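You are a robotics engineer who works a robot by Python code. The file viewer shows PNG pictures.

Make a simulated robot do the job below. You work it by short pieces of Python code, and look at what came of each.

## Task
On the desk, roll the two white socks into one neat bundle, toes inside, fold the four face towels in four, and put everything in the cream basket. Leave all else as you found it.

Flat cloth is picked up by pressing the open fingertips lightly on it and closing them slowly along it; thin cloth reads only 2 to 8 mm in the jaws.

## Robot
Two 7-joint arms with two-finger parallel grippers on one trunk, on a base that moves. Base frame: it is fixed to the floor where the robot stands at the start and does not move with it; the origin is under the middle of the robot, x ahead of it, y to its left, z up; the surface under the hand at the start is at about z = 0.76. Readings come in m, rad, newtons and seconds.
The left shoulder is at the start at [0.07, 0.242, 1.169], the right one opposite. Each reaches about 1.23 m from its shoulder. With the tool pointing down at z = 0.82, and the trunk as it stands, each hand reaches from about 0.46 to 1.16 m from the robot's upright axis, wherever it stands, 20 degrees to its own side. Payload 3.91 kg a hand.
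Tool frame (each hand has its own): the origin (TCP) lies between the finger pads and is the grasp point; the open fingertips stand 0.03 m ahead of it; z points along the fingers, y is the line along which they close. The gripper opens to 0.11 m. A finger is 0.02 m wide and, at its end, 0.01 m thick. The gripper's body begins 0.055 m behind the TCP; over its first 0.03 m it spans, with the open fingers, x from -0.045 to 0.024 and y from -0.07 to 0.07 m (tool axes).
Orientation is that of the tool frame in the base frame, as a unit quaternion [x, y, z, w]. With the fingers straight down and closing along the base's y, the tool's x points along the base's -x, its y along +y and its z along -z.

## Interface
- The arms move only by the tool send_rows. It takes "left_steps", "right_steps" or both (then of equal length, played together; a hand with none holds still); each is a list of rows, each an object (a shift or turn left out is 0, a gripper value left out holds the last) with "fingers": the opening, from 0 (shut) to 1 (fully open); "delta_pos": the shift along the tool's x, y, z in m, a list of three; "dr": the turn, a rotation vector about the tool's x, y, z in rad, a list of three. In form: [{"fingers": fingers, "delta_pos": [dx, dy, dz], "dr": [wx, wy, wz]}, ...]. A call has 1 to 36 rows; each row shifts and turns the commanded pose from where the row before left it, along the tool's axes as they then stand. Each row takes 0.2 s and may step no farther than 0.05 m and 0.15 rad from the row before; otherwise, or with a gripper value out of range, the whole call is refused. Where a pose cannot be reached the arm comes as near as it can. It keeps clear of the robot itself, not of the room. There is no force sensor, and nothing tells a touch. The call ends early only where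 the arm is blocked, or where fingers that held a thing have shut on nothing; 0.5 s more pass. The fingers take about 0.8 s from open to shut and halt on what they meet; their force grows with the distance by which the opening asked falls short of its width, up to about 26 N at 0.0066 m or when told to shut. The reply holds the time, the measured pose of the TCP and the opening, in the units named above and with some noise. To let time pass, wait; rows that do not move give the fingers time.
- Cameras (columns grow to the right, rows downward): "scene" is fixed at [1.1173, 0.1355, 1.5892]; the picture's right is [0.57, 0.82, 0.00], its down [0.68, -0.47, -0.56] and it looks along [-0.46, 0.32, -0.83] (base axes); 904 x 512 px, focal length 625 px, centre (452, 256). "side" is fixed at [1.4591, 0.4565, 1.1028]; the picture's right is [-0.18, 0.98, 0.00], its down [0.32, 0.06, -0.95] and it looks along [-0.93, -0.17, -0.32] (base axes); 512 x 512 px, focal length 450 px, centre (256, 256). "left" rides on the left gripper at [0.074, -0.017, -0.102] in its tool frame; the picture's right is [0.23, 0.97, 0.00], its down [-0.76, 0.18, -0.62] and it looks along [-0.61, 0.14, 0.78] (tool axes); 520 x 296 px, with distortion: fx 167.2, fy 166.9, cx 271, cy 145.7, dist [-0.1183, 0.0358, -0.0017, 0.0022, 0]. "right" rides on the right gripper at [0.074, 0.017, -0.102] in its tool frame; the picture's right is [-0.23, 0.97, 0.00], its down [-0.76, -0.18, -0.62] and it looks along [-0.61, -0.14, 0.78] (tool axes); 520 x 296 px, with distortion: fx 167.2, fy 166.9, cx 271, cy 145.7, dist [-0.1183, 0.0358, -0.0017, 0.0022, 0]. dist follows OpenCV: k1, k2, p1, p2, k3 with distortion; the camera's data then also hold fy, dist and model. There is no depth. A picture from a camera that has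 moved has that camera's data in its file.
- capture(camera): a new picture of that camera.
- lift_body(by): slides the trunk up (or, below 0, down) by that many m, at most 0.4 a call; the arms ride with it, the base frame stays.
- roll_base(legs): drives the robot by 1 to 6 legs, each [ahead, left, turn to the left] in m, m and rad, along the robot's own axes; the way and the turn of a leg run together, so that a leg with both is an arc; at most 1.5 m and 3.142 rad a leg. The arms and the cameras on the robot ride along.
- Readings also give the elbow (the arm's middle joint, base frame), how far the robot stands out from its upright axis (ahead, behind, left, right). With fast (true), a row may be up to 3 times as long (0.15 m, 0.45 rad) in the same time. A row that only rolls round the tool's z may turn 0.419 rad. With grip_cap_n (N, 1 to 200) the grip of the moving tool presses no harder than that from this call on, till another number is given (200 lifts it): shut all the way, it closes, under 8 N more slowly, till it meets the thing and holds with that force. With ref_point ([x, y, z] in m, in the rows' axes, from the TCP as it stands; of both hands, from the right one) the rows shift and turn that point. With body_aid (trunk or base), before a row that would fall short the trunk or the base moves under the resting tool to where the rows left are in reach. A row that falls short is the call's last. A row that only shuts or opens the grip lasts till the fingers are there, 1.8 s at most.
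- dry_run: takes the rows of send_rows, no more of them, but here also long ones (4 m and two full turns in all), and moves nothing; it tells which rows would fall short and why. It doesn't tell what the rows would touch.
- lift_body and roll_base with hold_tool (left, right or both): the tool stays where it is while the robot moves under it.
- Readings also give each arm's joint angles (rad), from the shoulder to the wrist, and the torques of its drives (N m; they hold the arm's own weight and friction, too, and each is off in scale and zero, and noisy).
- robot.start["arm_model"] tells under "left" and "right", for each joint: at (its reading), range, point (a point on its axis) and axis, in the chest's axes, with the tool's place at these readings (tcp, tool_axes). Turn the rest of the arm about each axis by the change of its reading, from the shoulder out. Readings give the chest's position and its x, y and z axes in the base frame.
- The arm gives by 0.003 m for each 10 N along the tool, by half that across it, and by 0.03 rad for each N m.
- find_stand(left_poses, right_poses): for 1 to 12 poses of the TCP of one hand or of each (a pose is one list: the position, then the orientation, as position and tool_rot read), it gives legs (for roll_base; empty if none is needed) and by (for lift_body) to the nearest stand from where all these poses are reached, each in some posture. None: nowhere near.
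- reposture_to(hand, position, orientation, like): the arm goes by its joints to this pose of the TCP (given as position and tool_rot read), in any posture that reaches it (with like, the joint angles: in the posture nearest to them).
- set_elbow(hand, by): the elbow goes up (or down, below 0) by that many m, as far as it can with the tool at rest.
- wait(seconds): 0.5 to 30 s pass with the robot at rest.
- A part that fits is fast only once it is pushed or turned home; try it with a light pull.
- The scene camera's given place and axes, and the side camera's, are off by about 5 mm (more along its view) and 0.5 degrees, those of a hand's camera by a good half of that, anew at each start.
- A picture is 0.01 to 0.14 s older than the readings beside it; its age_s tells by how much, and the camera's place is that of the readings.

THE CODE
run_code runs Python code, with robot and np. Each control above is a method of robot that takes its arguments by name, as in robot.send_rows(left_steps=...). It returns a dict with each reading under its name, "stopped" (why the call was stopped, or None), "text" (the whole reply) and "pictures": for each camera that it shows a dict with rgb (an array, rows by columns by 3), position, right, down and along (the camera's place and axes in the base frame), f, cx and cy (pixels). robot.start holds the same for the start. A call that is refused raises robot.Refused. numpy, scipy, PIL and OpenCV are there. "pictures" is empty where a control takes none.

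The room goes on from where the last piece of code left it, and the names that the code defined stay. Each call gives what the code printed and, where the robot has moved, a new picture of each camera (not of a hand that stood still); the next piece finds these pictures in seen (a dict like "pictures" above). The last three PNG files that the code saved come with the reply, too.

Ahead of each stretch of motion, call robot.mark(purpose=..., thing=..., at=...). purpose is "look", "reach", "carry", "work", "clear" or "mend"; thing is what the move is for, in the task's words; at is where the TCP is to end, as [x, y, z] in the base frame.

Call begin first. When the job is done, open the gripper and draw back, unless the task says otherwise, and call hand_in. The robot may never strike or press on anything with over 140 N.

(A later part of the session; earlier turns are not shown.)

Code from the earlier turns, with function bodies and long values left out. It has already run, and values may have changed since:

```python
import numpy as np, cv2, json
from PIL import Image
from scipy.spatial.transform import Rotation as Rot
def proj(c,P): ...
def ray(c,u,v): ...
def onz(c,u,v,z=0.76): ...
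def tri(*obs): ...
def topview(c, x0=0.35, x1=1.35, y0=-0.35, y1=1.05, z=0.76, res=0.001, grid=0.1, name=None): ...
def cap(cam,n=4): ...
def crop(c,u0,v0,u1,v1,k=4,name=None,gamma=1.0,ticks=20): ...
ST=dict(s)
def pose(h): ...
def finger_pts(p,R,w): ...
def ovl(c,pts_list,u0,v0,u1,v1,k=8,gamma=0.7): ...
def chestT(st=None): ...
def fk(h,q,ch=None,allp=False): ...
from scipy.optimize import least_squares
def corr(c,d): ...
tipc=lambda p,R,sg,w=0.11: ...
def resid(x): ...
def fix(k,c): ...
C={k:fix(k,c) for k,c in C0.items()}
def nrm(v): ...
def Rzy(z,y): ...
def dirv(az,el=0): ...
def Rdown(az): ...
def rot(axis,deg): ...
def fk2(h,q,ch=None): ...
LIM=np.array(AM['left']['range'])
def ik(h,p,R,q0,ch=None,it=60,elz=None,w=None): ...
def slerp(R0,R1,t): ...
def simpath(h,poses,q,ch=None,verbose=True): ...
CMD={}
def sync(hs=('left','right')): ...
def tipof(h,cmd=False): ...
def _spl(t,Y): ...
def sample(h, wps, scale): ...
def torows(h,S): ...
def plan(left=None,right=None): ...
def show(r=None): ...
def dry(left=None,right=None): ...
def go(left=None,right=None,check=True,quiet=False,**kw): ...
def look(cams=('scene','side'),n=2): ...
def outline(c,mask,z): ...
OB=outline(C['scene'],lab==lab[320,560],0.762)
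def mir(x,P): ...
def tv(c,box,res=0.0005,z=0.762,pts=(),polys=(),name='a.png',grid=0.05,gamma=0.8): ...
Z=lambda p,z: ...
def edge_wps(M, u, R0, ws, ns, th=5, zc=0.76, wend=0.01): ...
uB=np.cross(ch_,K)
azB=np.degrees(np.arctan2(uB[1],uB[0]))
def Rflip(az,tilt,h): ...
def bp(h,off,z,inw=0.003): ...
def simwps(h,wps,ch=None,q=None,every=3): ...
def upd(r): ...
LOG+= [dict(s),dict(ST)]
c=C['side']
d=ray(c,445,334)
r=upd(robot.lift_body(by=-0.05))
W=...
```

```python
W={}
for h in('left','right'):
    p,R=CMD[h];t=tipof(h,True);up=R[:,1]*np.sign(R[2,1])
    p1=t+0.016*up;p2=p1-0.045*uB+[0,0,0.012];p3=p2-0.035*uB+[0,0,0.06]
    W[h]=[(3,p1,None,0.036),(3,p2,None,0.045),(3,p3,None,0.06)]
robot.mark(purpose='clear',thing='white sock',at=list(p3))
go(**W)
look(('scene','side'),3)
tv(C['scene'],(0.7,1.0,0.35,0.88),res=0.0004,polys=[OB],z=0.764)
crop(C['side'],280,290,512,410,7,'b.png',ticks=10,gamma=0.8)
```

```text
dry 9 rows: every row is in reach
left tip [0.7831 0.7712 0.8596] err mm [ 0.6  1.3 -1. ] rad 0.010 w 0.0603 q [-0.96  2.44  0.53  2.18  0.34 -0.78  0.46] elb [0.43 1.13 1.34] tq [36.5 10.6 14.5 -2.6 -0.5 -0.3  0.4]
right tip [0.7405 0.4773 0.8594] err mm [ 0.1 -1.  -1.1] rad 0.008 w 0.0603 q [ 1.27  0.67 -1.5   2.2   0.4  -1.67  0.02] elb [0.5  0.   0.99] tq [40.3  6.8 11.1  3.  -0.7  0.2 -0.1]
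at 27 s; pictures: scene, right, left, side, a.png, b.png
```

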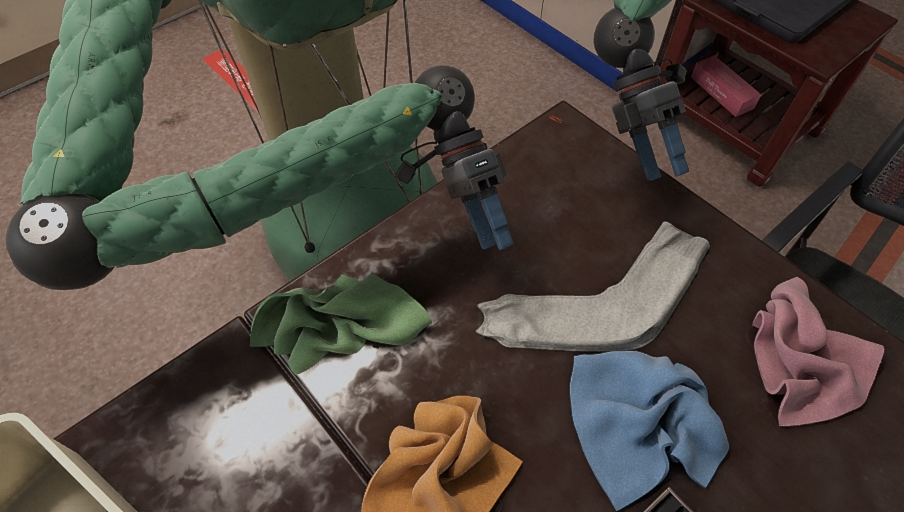

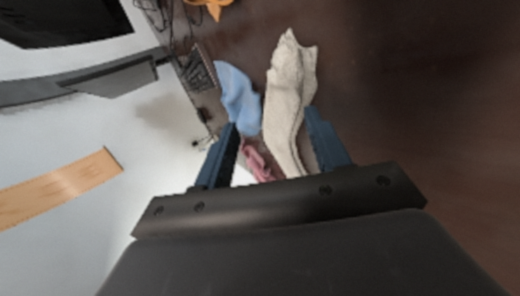

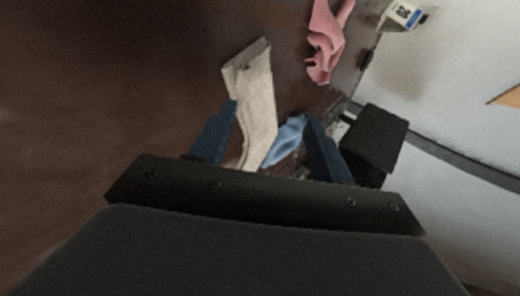

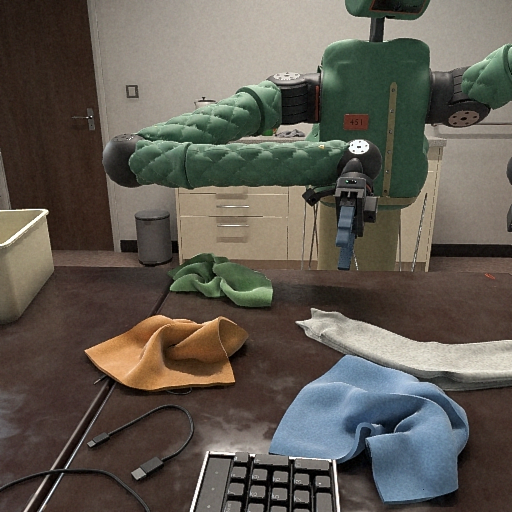

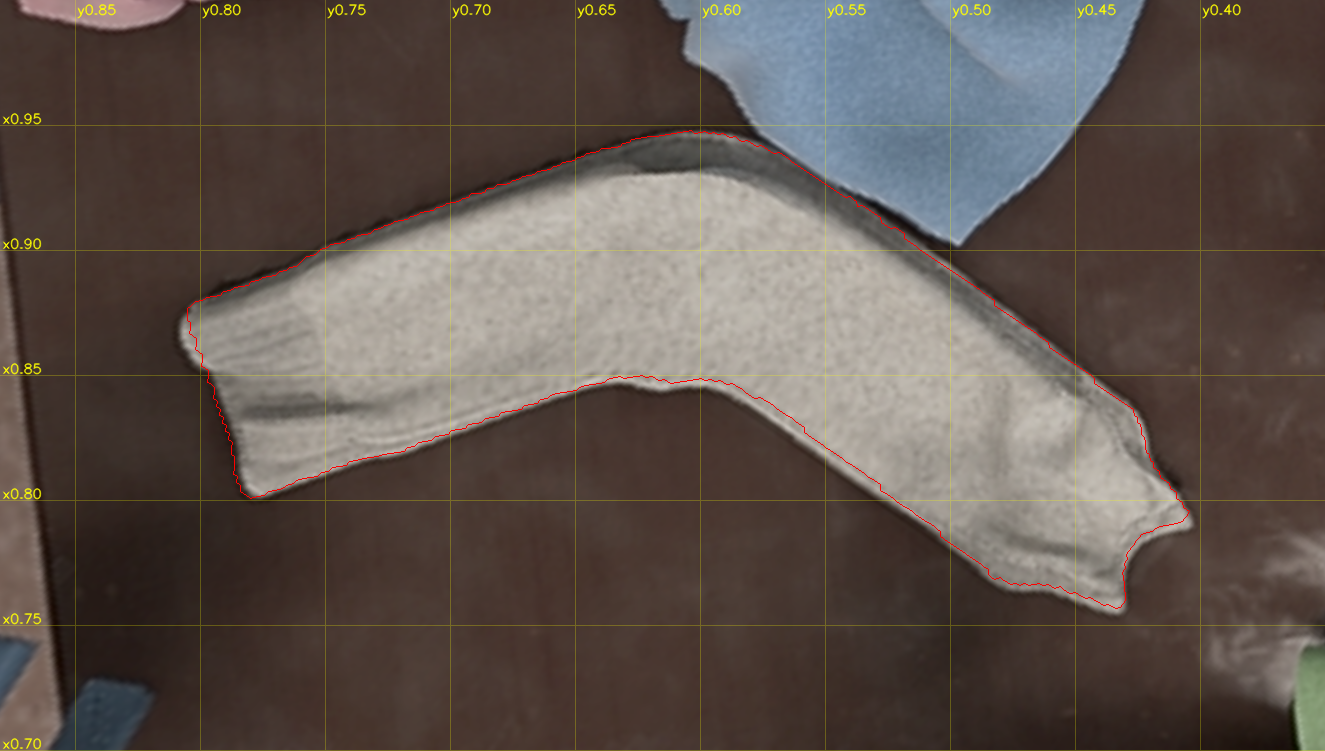

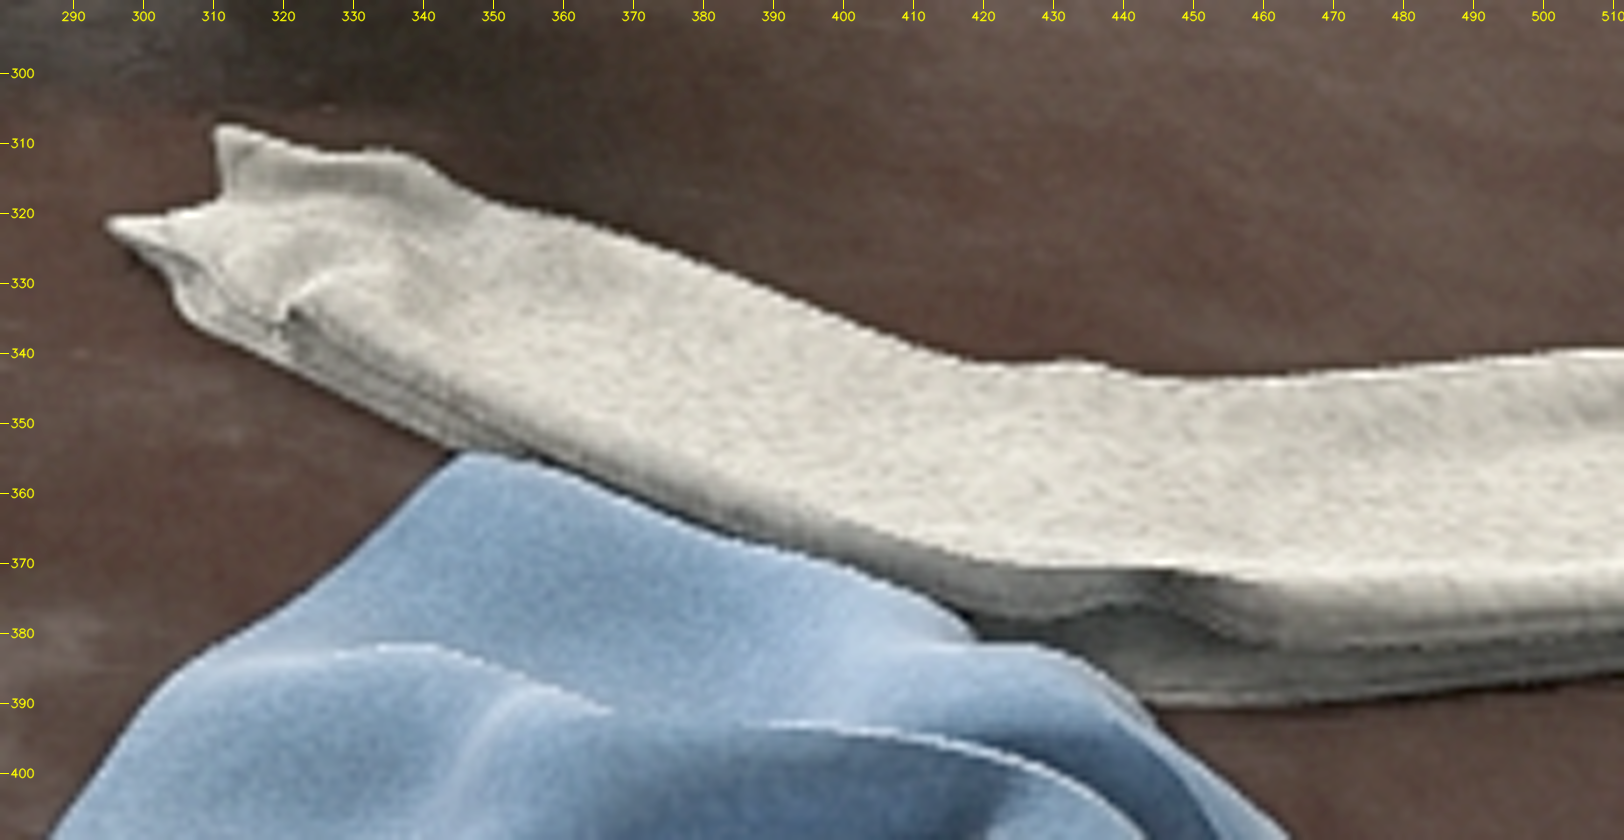

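```python
for h in('left','right'):
    for st in LOG:
        P,Rt=fk(h,st[h+'_joint angles'],chestT(st));Rm=Rot.from_quat(st[h+'_tool_rot']).as_matrix()
        e=np.array(st[h+'_position'])-P
        print(h,np.round(e*1000,1),np.round(Rt.T@e*1000,1),np.round(Rot.from_matrix(Rm@Rt.T).as_rotvec(),3),np.round((np.array(st[h+'_elbow'])-fk(h,st[h+'_joint angles'],chestT(st),True)[2][3])*1000))
print(ST['chest position'],ST['chest axes'])
```

```text
left [ 7.1  3.  -6.5] [-7.1  3.   6.6] [-0.004  0.007 -0.   ] [-0.  0.  0.]
left [ 5.7  2.9 -5.9] [0.4 6.9 5.4] [-0.004  0.009  0.001] [-1.  4. -1.]
left [ 8.1  3.5 -8.3] [ 4.6 -0.7 11.2] [-0.006  0.008  0.002] [-4.  4. -0.]
left [ 7.7  3.4 -9.1] [ 4.4 -1.5 11.5] [-0.003  0.009 -0.   ] [-3.  4. -0.]
left [ 6.5  2.9 -8.4] [ 3.8 -3.   9.9] [-0.004  0.01  -0.001] [-2.  4. -1.]
left [ 7.2  2.7 -6.8] [ 3.8 -1.3  9.5] [-0.004  0.007 -0.003] [-0.  4. -1.]
right [ 7.3  2.8 -8.4] [-7.2  2.8  8.5] [-0.006  0.009 -0.002] [-0. -0.  0.]
right [ 6.5  2.7 -5.4] [ 0.1 -7.4  4.8] [-0.004  0.007  0.001] [-1.  3.  3.]
right [ 7.9  3.1 -7.6] [-4.2  0.3 10.6] [-0.005  0.008 -0.   ] [-4.  3.  3.]
right [ 8.4  3.7 -7.3] [-4.8 -0.3 10.7] [-0.002  0.007 -0.001] [-2.  3.  4.]
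right [ 6.9  2.9 -6. ] [-3.8  0.8  8.8] [-0.004  0.007  0.   ] [-2.  3.  4.]
right [ 7.4  3.1 -5.6] [-4.1  0.2  8.9] [-0.003  0.007  0.001] [-1.  2.  3.]
[0.0082, 0.5494, 1.1183] [[0.9999, 0.0074, -0.0089], [-0.0074, 1.0, -0.0007], [0.0089, 0.0007, 1.0]]
at 27 s; pictures: none, as the robot has not moved
```

```python
KC={}
def fk2(h,q,ch=None,x=None):
    x=KC[h] if x is None else x
    cp,cR=ch or chestT()
    P,Rt,pts,axs=fk(h,np.array(q)+x[9:16],(cp+cR@x[:3],cR@Rot.from_rotvec(x[3:6]).as_matrix()),True)
    return P+Rt@x[6:9],Rt,pts,axs
def calib():
    for h in('left','right'):
        def f(x):
            r=list(x[:3]/0.01)+list(x[3:6]/0.02)+list(x[6:9]/0.002)+list(x[9:]/0.002)
            for st in LOG[:1]+LOG[1:][-60:]:
                P,Rt,_,_=fk2(h,st[h+'_joint angles'],chestT(st),x);Rm=Rot.from_quat(st[h+'_tool_rot']).as_matrix()
                r+=list((np.array(st[h+'_position'])-P)/0.001)+list(Rot.from_matrix(Rm@Rt.T).as_rotvec()/0.002)
            return np.array(r)
        so=least_squares(f,np.zeros(16));KC[h]=so.x;print(h,np.round(so.x,4),np.sqrt(np.mean(so.fun[16:]**2)))
calib()
def solutions(h,p,R,ch=None,elzs=(0.95,1.0,1.05,1.1,1.15,1.2),seeds=None):
    for ez in elzs:
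        for q0 in seeds:
            q,e,el=ik(h,p,R,q0,ch,it=200,elz=ez)
            if e<0.002: print(ez,np.round(q,2),np.round(el,2),'sum %.2f'%(q[4]+q[6]))
for az in(-62,-55,-45):
    Rm=Rzy(dirv(az,-25),-dirv(az+90)); tip=np.array([0.816,0.451,0.773]); print('az',az,'x',np.round(Rm[:,0],2))
    solutions('left',tip-0.03*Rm[:,2],Rm,elzs=(1.0,1.05,1.1,1.15,1.2),seeds=[[1.2,0.66,-1.5,1.9,2.6,0.3,2.8],[1.2,0.66,-1.5,1.9,0,-0.3,-0.4]])
```

```text
left [ 0.0089  0.0039 -0.0002 -0.0033  0.0084 -0.0002  0.0002  0.0003  0.0005
 -0.0001 -0.0006  0.0001  0.0002 -0.0003  0.0007  0.0002] 0.42761924184018674
right [ 0.0091  0.0034 -0.0002 -0.0042  0.0088  0.001  -0.0001 -0.0003  0.0002
 -0.0001  0.0001  0.0003 -0.0001 -0.0012 -0.0001  0.0011] 0.3719042544538867
az -62 x [ 0.2  -0.37  0.91]
1.0 [ 1.34  0.6  -1.74  1.78  0.69 -0.23 -2.48] [0.53 1.07 1.  ] sum -1.79
1.05 [ 1.46  0.57 -1.9   1.78  0.27 -0.18 -1.97] [0.54 1.06 1.05] sum -1.69
1.1 [ 1.58  0.53 -2.06  1.78  2.83  0.18  1.85] [0.56 1.04 1.1 ] sum 4.69
1.1 [ 1.58  0.53 -2.06  1.78 -0.31 -0.18 -1.28] [0.56 1.04 1.1 ] sum -1.60
1.15 [ 1.69  0.46 -2.22  1.78  2.41  0.24  2.38] [0.57 1.01 1.15] sum 4.79
1.15 [ 1.69  0.46 -2.22  1.78 -0.73 -0.24 -0.76] [0.57 1.01 1.15] sum -1.50
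1.2 [ 1.79  0.38 -2.37  1.78  2.21  0.34  2.69] [0.58 0.97 1.2 ] sum 4.90
1.2 [ 1.79  0.38 -2.37  1.78 -0.94 -0.34 -0.45] [0.58 0.97 1.2 ] sum -1.38
az -55 x [ 0.24 -0.35  0.91]
1.0 [ 1.34  0.59 -1.75  1.82  0.32 -0.35 -2.06] [0.53 1.07 1.  ] sum -1.74
1.05 [ 1.46  0.56 -1.91  1.82  0.09 -0.33 -1.73] [0.55 1.05 1.05] sum -1.64
1.1 [ 1.58  0.52 -2.07  1.82 -0.17 -0.33 -1.37] [0.56 1.03 1.1 ] sum -1.54
1.15 [ 1.69  0.46 -2.21  1.82  2.73  0.37  2.12] [0.57 1.01 1.15] sum 4.85
1.15 [ 1.69  0.46 -2.22  1.82 -0.41 -0.37 -1.02] [0.57 1.01 1.15] sum -1.43
1.2 [ 1.79  0.37 -2.36  1.82  2.55  0.43  2.42] [0.58 0.97 1.2 ] sum 4.97
1.2 [ 1.79  0.37 -2.36  1.82 -0.59 -0.44 -0.72] [0.58 0.97 1.2 ] sum -1.31
az -45 x [ 0.3  -0.3   0.91]
1.0 [ 1.35  0.57 -1.77  1.87  0.13 -0.56 -1.8 ] [0.54 1.05 1.  ] sum -1.67
1.05 [ 1.47  0.54 -1.92  1.87  0.03 -0.55 -1.58] [0.55 1.04 1.05] sum -1.56
1.1 [ 1.58  0.49 -2.07  1.87 -0.09 -0.56 -1.36] [0.57 1.02 1.1 ] sum -1.45
1.15 [ 1.69  0.43 -2.21  1.87 -0.2  -0.58 -1.13] [0.58 0.99 1.15] sum -1.33
1.2 [ 1.79  0.35 -2.35  1.87  2.84  0.61  2.24] [0.59 0.95 1.2 ] sum 5.08
1.2 [ 1.79  0.35 -2.35  1.87 -0.3  -0.61 -0.9 ] [0.59 0.95 1.2 ] sum -1.20
at 27 s; pictures: none, as the robot has not moved
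```

```python
cp,cR=chestT()
def inline(h,tip,ch,q0,j5=2.8):
    # level tool, camera up, J6=0: solve for azimuth
    def f(x):
        q=np.r_[x[:4],j5,0,x[4]];P,Rt,pts,_=fk2(h,q,ch)
        return np.r_[P+0.03*Rt[:,2]-tip,0.3*Rt[2,2],0.3*Rt[2,1],0.1*(1-Rt[2,0])]
    so=least_squares(f,q0);q=np.r_[so.x[:4],j5,0,so.x[4]];P,Rt,pts,_=fk2(h,q,ch)
    return q,np.degrees(np.arctan2(Rt[1,2],Rt[0,2])),pts[3],so.cost
for dz in(0.12,0.18,0.24):
    ch=(cp+[0,0,dz],cR);print('--- dz',dz,'shoulder',ch[0][2])
    for az in(-54,):
        Rm=Rzy(dirv(az,-25),-dirv(az+90)); tip=np.array([0.826,0.46,0.773])
        solutions('left',tip-0.03*Rm[:,2],Rm,ch,elzs=(0.9,0.95,1.0,1.05,1.1,1.15,1.2),seeds=[[1.2,0.66,-1.5,1.9,2.0,0.3,2.4],[1.2,0.66,-1.5,1.9,2.0,-0.3,2.4]])
    for tip in([0.81,0.46,0.89],[0.86,0.54,0.89]):
        q,az,el,cost=inline('left',np.array(tip),ch,[0.8,0.6,-1.2,1.9,1.5]);print('inline',tip,np.round(q,2),round(az,1),np.round(el,2),cost)
```

```text
--- dz 0.12 shoulder 1.2383000000000002
1.1 [ 1.32  0.52 -1.95  1.67  2.81  0.29  1.74] [0.54 1.03 1.1 ] sum 4.55
1.15 [ 1.44  0.46 -2.12  1.67  2.57  0.35  2.11] [0.57 1.01 1.15] sum 4.67
1.2 [ 1.55  0.39 -2.29  1.67  2.42  0.43  2.39] [0.59 0.97 1.2 ] sum 4.81
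1.2 [ 1.55  0.39 -2.29  1.67  2.42  0.43  2.39] [0.59 0.97 1.2 ] sum 4.81
inline [0.81, 0.46, 0.89] [ 0.79  0.58 -1.19  1.75  2.8   0.    1.26] -59.0 [0.41 1.06 0.91] 6.3014298496154015e-12
inline [0.86, 0.54, 0.89] [ 0.75  0.63 -1.1   1.71  2.8   0.    1.27] -51.8 [0.39 1.09 0.91] 6.301371904596569e-12
--- dz 0.18 shoulder 1.2983
0.9 [ 0.61  0.44 -1.02  1.58  0.85 -0.44  3.  ] [0.37 0.99 0.89] sum 3.85
1.1 [ 1.19  0.5  -1.87  1.58  2.72  0.25  1.72] [0.52 1.02 1.1 ] sum 4.44
1.15 [ 1.31  0.46 -2.06  1.58  2.46  0.32  2.12] [0.55 1.   1.15] sum 4.58
1.2 [ 1.43  0.38 -2.24  1.58  2.32  0.42  2.41] [0.58 0.97 1.2 ] sum 4.73
1.2 [ 1.43  0.38 -2.24  1.58  2.32  0.42  2.41] [0.58 0.97 1.2 ] sum 4.73
inline [0.81, 0.46, 0.89] [ 0.64  0.52 -1.09  1.69  2.8   0.    1.13] -54.9 [0.37 1.03 0.92] 6.301371904675065e-12
inline [0.86, 0.54, 0.89] [ 0.6   0.56 -0.98  1.65  2.8   0.    1.13] -47.7 [0.36 1.05 0.92] 6.3013719066716855e-12
--- dz 0.24 shoulder 1.3583
0.9 [ 0.46  0.33 -0.84  1.48  0.97 -0.48  2.67] [0.32 0.94 0.9 ] sum 3.64
0.95 [ 0.61  0.42 -1.1   1.48  0.9  -0.33  2.95] [0.38 0.99 0.95] sum 3.85
1.1 [ 1.05  0.48 -1.77  1.48  2.62  0.19  1.7 ] [0.5  1.01 1.1 ] sum 4.33
1.15 [ 1.18  0.44 -1.98  1.48  2.31  0.28  2.17] [0.53 1.   1.15] sum 4.48
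1.2 [ 1.31  0.38 -2.18  1.48  2.2   0.39  2.44] [0.56 0.97 1.2 ] sum 4.64
1.2 [ 1.31  0.38 -2.18  1.48  2.2   0.39  2.44] [0.56 0.97 1.2 ] sum 4.64
inline [0.81, 0.46, 0.89] [ 0.49  0.43 -0.96  1.62  2.8   0.    0.97] -49.3 [0.32 0.99 0.92] 6.3013719730698045e-12
inline [0.86, 0.54, 0.89] [ 0.46  0.46 -0.84  1.58  2.8   0.    0.97] -42.1 [0.31 1.01 0.92] 6.301451913815417e-12
at 27 s; pictures: none, as the robot has not moved
```

```python
robot.mark(purpose='reach',thing='white socks',at=[0.76,0.79,1.12])
r=upd(robot.lift_body(by=0.24));print(r['stopped']);sync()
robot.mark(purpose='clear',thing='white socks',at=[0.72,0.20,1.0])
go(right=[(9,[0.72,0.20,0.97],Rdown(-135),0.08)])
Rpin=Rzy(dirv(-54,-25),-dirv(36))
pre=np.array([0.826,0.46,0.773])-0.04*dirv(-54)+[0,0,0.17]
ch=chestT()
solutions('left',pre-0.03*Rpin[:,2],Rpin,ch,elzs=(1.2,1.23,1.26,1.3,1.33),seeds=[[1.2,0.66,-1.5,1.9,2.4,0.3,2.0]])
```

```text
None
dry 11 rows: every row is in reach
left tip [0.7827 0.7693 1.1001] err mm [-1.  -2.   0.6] rad 0.002 w 0.0603 q [-0.96  2.44  0.53  2.18  0.34 -0.79  0.46] elb [0.43 1.13 1.58] tq [36.8 10.2 14.7 -2.9 -0.6 -0.3  0.4]
right tip [0.7185 0.1973 0.9706] err mm [-1.7 -2.6  0.6] rad 0.009 w 0.0804 q [ 1.36  1.07 -1.62  1.9   1.38 -1.38 -1.49] elb [ 0.36 -0.15  1.3 ] tq [36.6 10.4 11.4  1.3  0.2  0.3  0. ]
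1.26 [ 1.41  0.6  -1.99  1.81  2.86  0.32  1.72] [0.53 1.07 1.27] sum 4.58
1.3 [ 1.5   0.57 -2.1   1.81  2.7   0.35  1.95] [0.55 1.06 1.3 ] sum 4.66
1.33 [ 1.57  0.53 -2.2   1.81  2.58  0.39  2.14] [0.56 1.04 1.33] sum 4.73
at 33 s; pictures: scene, right, left, side
```

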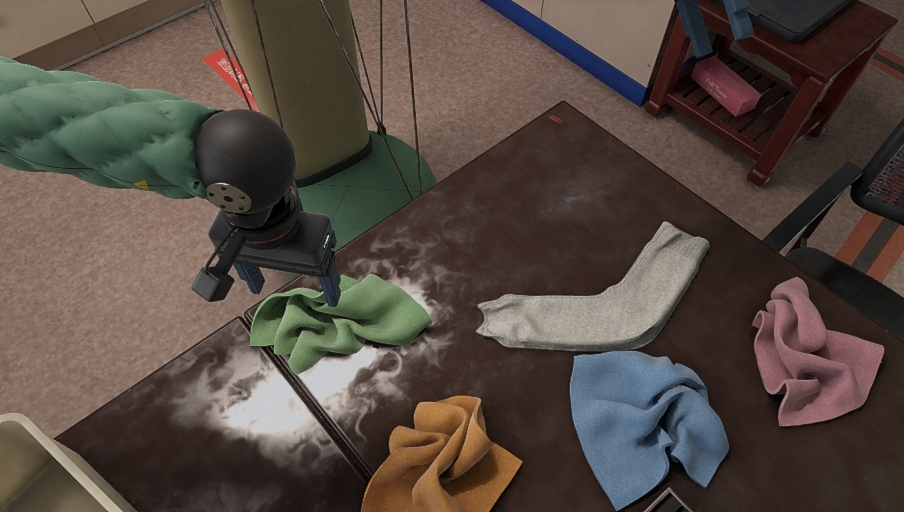

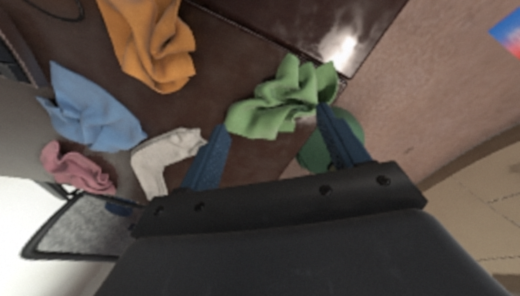

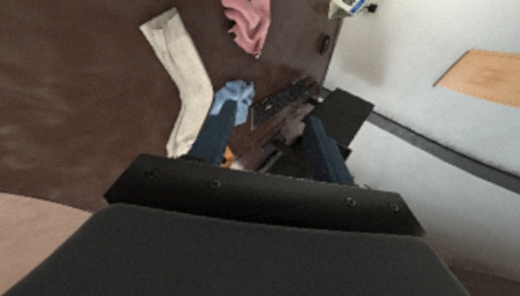

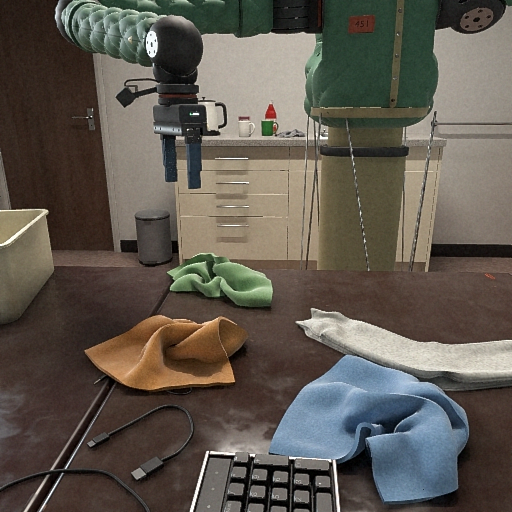

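```python
sync()
pre=np.array([0.826,0.46,0.773])-0.05*dirv(-54)+[0,0,0.18]
qpre,e,el=ik('left',pre-0.03*Rpin[:,2],Rpin,[1.5,0.57,-2.1,1.81,2.7,0.35,1.95],it=200,elz=1.31);print(np.round(qpre,2),e,el)
q=simpath('left',[(np.array([0.826,0.46,0.773])-0.03*Rpin[:,2],Rpin)],qpre)
robot.mark(purpose='reach',thing='white socks',at=list(pre-0.03*Rpin[:,2]))
try:
    r=upd(robot.reposture_to(hand='left',position=[float(a) for a in pre-0.03*Rpin[:,2]],orientation=[float(a) for a in Rot.from_matrix(Rpin).as_quat()],like=[float(a) for a in qpre]))
    print(r['stopped'],r['time']);sync();show()
except robot.Refused as ex: print('refused',ex)
```

```text
[ 1.52  0.59 -2.11  1.84  2.71  0.35  1.95] 3.111017928711567e-07 [0.54258972 1.06518551 1.30999803]
left [0.81 0.48 0.79] [ 1.13  0.46 -1.89  1.48  2.4   0.24  2.01] err 0.000 elbow [0.52 1.   1.13]
refused it found no way there; nothing moved
at 33 s; pictures: scene, side
```

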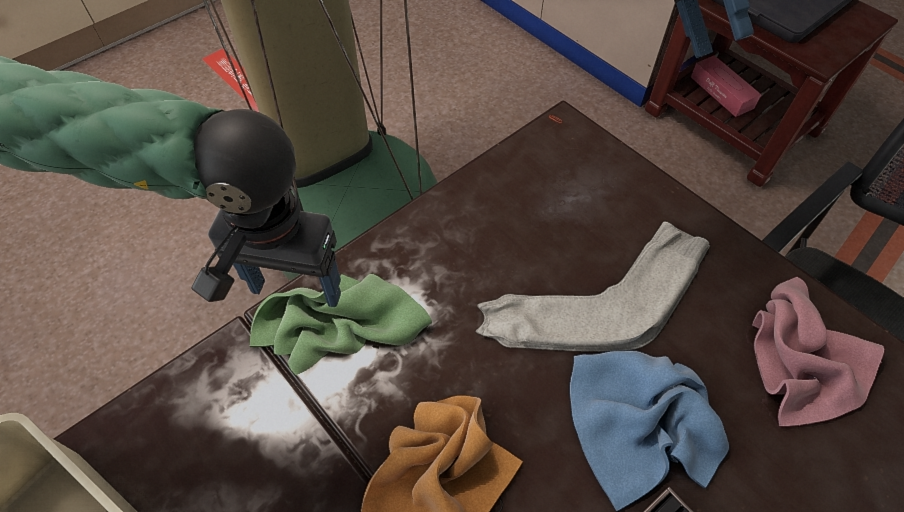

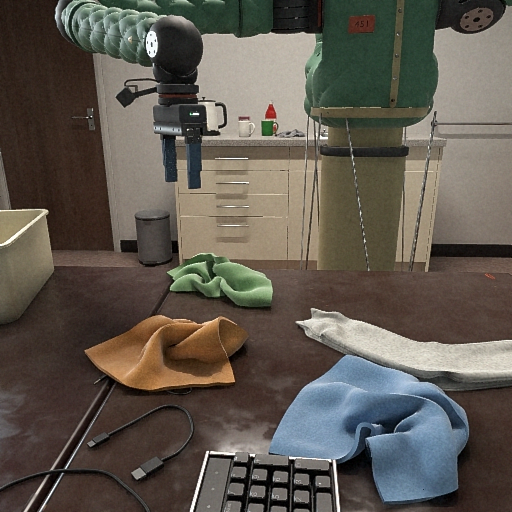

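```python
from scipy.optimize import minimize
q0=np.array(ST['left_joint angles'])
def legstats(h,qa,qb,n=9):
    P=np.array([fk2(h,qa+(qb-qa)*t)[0] for t in np.linspace(0,1,n)])
    d=P[-1]-P[0];t=np.clip((P-P[0])@d/(d@d+1e-9),0,1)
    return np.linalg.norm(np.diff(P,axis=0),axis=1).sum(),np.linalg.norm(P-P[0]-t[:,None]*d,axis=1).max(),min(P[0,2],P[-1,2])-P[:,2].min(),P
print(legstats('left',q0,qpre)[:3])
def cost(qm):
    c=0
    for a,b in((q0,qm),(qm,qpre)):
        L,dev,sink,P=legstats('left',a,b);c+=L+30*max(0,dev-0.10)**2+200*max(0,sink-0.01)**2+0.01*np.sum((a-b)**2)
    return c
so=minimize(cost,(q0+qpre)/2,method='L-BFGS-B',bounds=[(a+0.1,b-0.15) for a,b in LIM]);qm=so.x
print(np.round(qm,2));P,Rm,pts,_=fk2('left',qm);print(P,Rm[:,2],pts[3])
for a,b in((q0,qm),(qm,qpre)):
    L,dev,sink,PP=legstats('left',a,b);print(L,dev,sink);print(np.round(PP,2))
```

```text
(np.float64(1.1032838614951583), np.float64(0.38801947431430694), np.float64(0.024392771518977674))
[-0.17  1.38 -0.32  2.29  2.09  0.38  1.2 ]
[0.62386144 0.91624914 1.10494979] [ 0.89269539 -0.45034995 -0.01697728] [0.08871192 1.3186045  1.23946677]
0.2594334616535076 0.03997421514589623 0.010158257919280045
[[0.76 0.77 1.12]
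 [0.73 0.85 1.11]
 [0.69 0.9  1.1 ]
 [0.66 0.93 1.09]
 [0.63 0.93 1.1 ]
 [0.62 0.93 1.1 ]
 [0.61 0.93 1.11]
 [0.62 0.92 1.11]
 [0.62 0.92 1.1 ]]
0.47871271067303717 0.04405561863488782 0.0
[[0.62 0.92 1.1 ]
 [0.65 0.89 1.07]
 [0.67 0.84 1.03]
 [0.7  0.78 1.01]
 [0.71 0.7  1.  ]
 [0.73 0.62 0.99]
 [0.74 0.56 0.98]
 [0.75 0.53 0.97]
 [0.78 0.52 0.97]]
at 33 s; pictures: none, as the robot has not moved
```

```python
def repost(h,q,P=None,R=None):
    if P is None: P,R=fk2(h,q)[:2]
    r=upd(robot.reposture_to(hand=h,position=[float(a) for a in P],orientation=[float(a) for a in Rot.from_matrix(R).as_quat()],like=[float(a) for a in q]))
    print('reposture',r['stopped'],r['time']);sync([h]);return r
robot.mark(purpose='reach',thing='white socks',at=list(pre-0.03*Rpin[:,2]))
repost('left',qm);print(ST['left_joint angles'])
repost('left',qpre,pre-0.03*Rpin[:,2],Rpin);sync();show()
```

```text
reposture None 37.5
[-0.145, 1.361, -0.33, 2.286, 2.129, 0.361, 1.154]
reposture None 44.8
left tip [0.7967 0.5005 0.9532] err mm [0. 0. 0.] rad 0.000 w 0.0603 q [ 1.5   0.6  -2.09  1.84  2.75  0.35  1.89] elb [0.53 1.07 1.31] tq [45.9 -0.5 15.9  1.9 -0.3  0.5  0.3]
right tip [0.7188 0.1977 0.9709] err mm [0. 0. 0.] rad 0.000 w 0.0804 q [ 1.36  1.07 -1.62  1.9   1.38 -1.38 -1.49] elb [ 0.36 -0.15  1.3 ] tq [35.3 11.9 11.8  0.7  0.3  0.1 -0.1]
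at 45 s; pictures: scene, left, side
```

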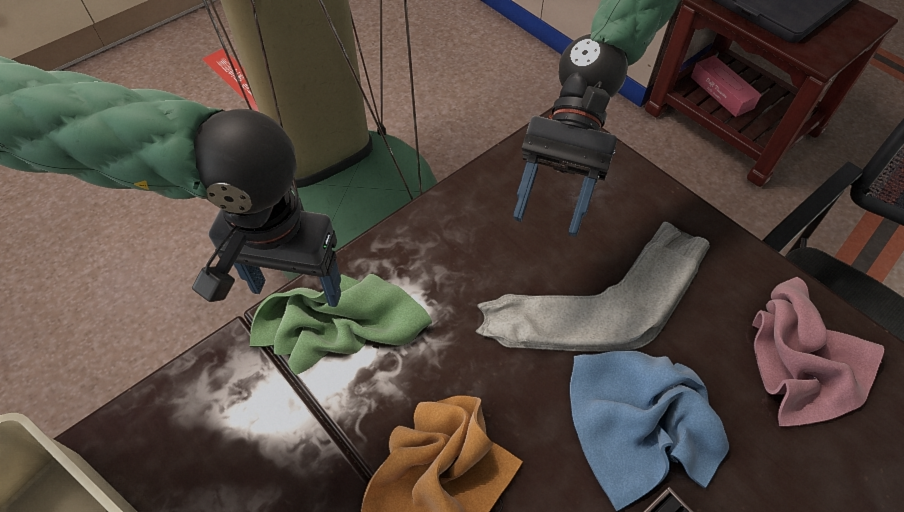

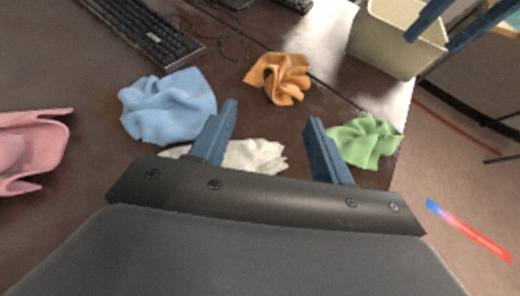

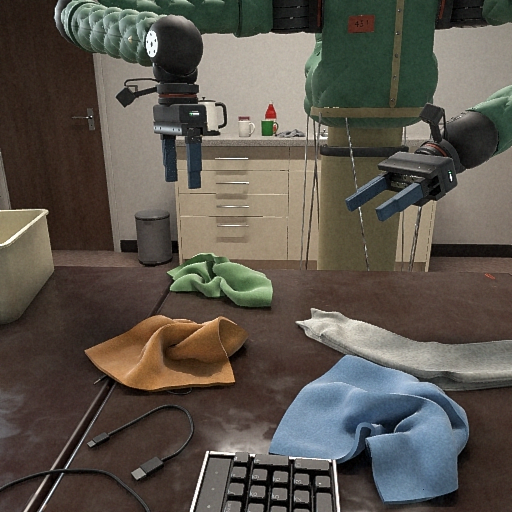

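```python
look(('left','scene','side'),3);CB1=dict(C)
ys=dirv(36);Mt=np.array([0.8286,0.4668])
def lowpinch(M,w,zc,zf,maxroll=9):
    we=max(w,0.012)
    best=None
    sr=np.clip((zc-zf)/((we+0.008)*np.cos(np.radians(25))),-1,np.sin(np.radians(maxroll)))
    # tool +y points to the toe side; roll so that the +y finger goes down
    R=Rpin@Rot.from_rotvec([0,0,np.arcsin(sr)]).as_matrix()
    if R[2,1]>0: R=Rpin@Rot.from_rotvec([0,0,-np.arcsin(sr)]).as_matrix()
    tip=np.r_[M,zc]-R@np.array([-0.009,-we/2,0])
    return tip,R
t1,R1=lowpinch(Mt,0.09,0.7655,0.7585);print(t1,R1[:,1],R1[:,0])
robot.mark(purpose='reach',thing='white socks',at=list(t1-0.03*R1[:,2]))
go(left=[(6,t1+[0,0,0.03],R1,0.09),(4,t1,R1,0.09)])
look(('left','side'),2)
crop(C['left'],130,20,410,190,5,'a.png',ticks=10,gamma=0.8);crop(C['side'],260,230,460,380,7,'b.png',ticks=10,gamma=0.8)
```

```text
[0.79308136 0.43816003 0.77041711] [-0.82607827 -0.55901042 -0.07142857] [ 0.18387527 -0.38716679  0.90348866]
dry 10 rows: every row is in reach
left tip [0.7932 0.4379 0.7716] err mm [ 0.1 -0.3  1.1] rad 0.008 w 0.0902 q [ 1.18  0.43 -2.    1.54  2.41  0.35  1.99] elb [0.53 0.99 1.15] tq [42.7  2.6 13.8  3.6 -0.3  0.2  0.3]
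right tip [0.7186 0.1978 0.9712] err mm [-0.2  0.1  0.3] rad 0.000 w 0.0804 q [ 1.36  1.07 -1.62  1.9   1.38 -1.38 -1.49] elb [ 0.36 -0.15  1.3 ] tq [34.7  9.8 11.7  0.8  0.4  0.3  0.1]
at 47 s; pictures: scene, left, side, a.png, b.png
```

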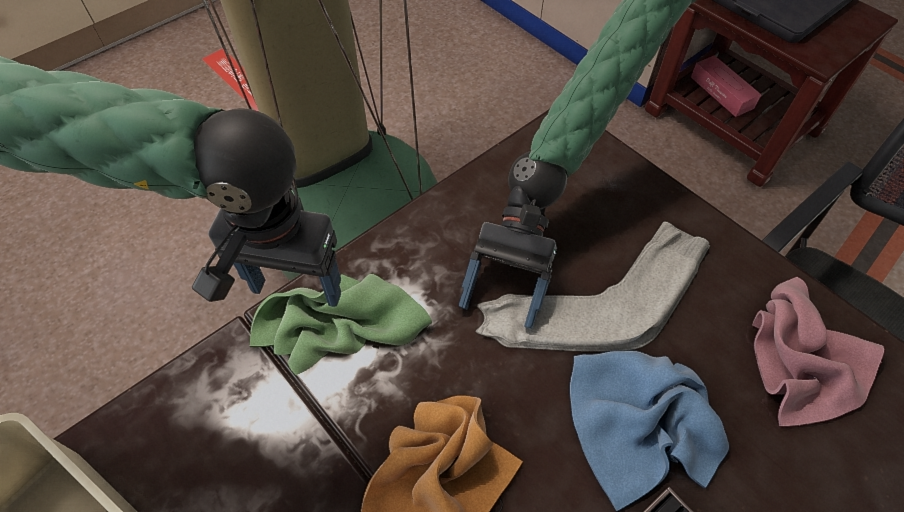

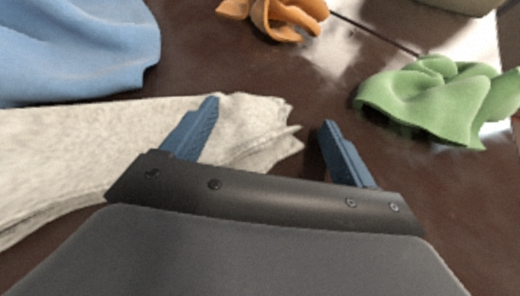

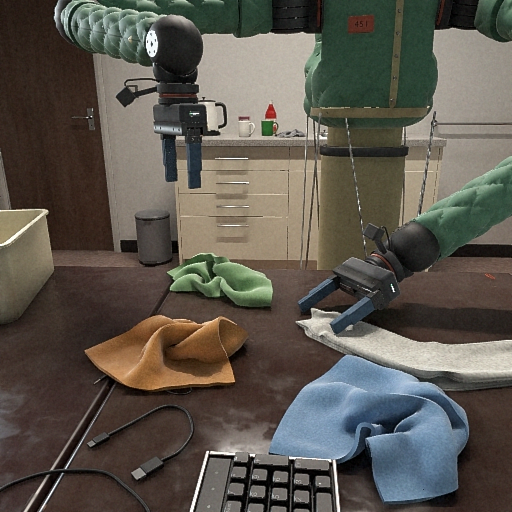

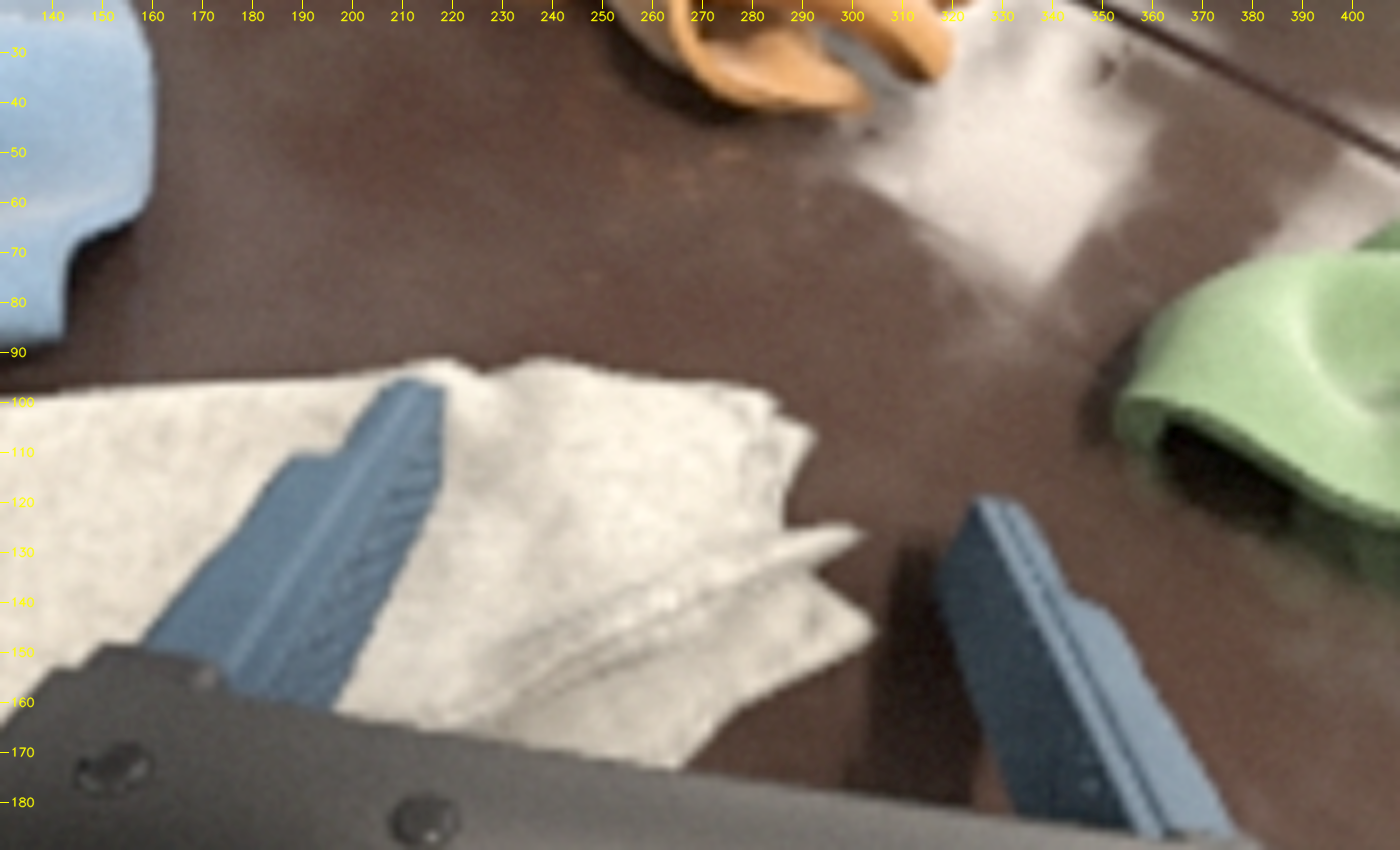

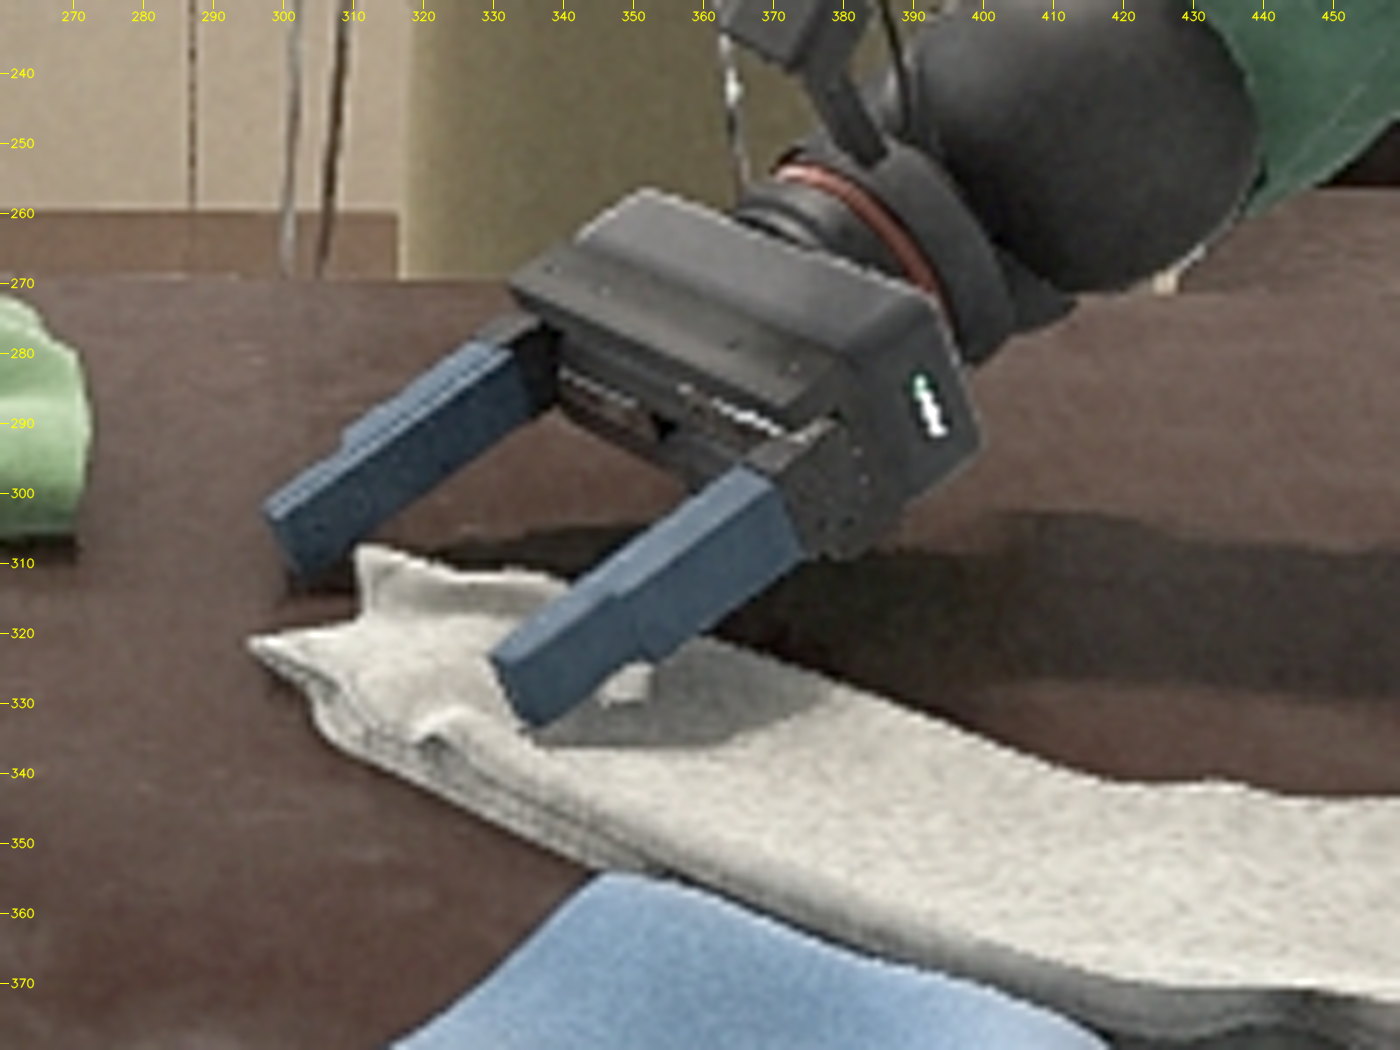

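```python
ZT=0.756
wp=[]
for n,w in((2,0.08),(2,0.064),(2,0.048),(2,0.032),(2,0.016)):
    t,R=lowpinch(Mt,w,0.7652,0.7555,maxroll=11);wp.append((n,t,R,w))
robot.mark(purpose='reach',thing='white socks',at=list(t-0.03*R[:,2]))
try: go(left=wp)
except RuntimeError as ex: print(ex)
look(('left','side'),2)
crop(C['left'],130,20,410,190,5,'a.png',ticks=10,gamma=0.9);crop(C['side'],260,230,460,380,7,'b.png',ticks=10,gamma=0.8)
```

```text
dry 10 rows: every row is in reach
left tip [0.8229 0.4589 0.772 ] err mm [0.1 0.1 0.1] rad 0.008 w 0.014 q [ 1.18  0.44 -1.98  1.49  2.33  0.3   1.96] elb [0.52 1.   1.16] tq [46.1  1.4 16.   2.5 -0.5  0.6  0.4]
right tip [0.7189 0.1977 0.9709] err mm [0.1 0.  0. ] rad 0.000 w 0.0804 q [ 1.36  1.07 -1.62  1.91  1.38 -1.38 -1.49] elb [ 0.36 -0.15  1.3 ] tq [36.6 11.3 12.3  2.6  0.3  0.2  0.1]
at 50 s; pictures: scene, left, side, a.png, b.png
```

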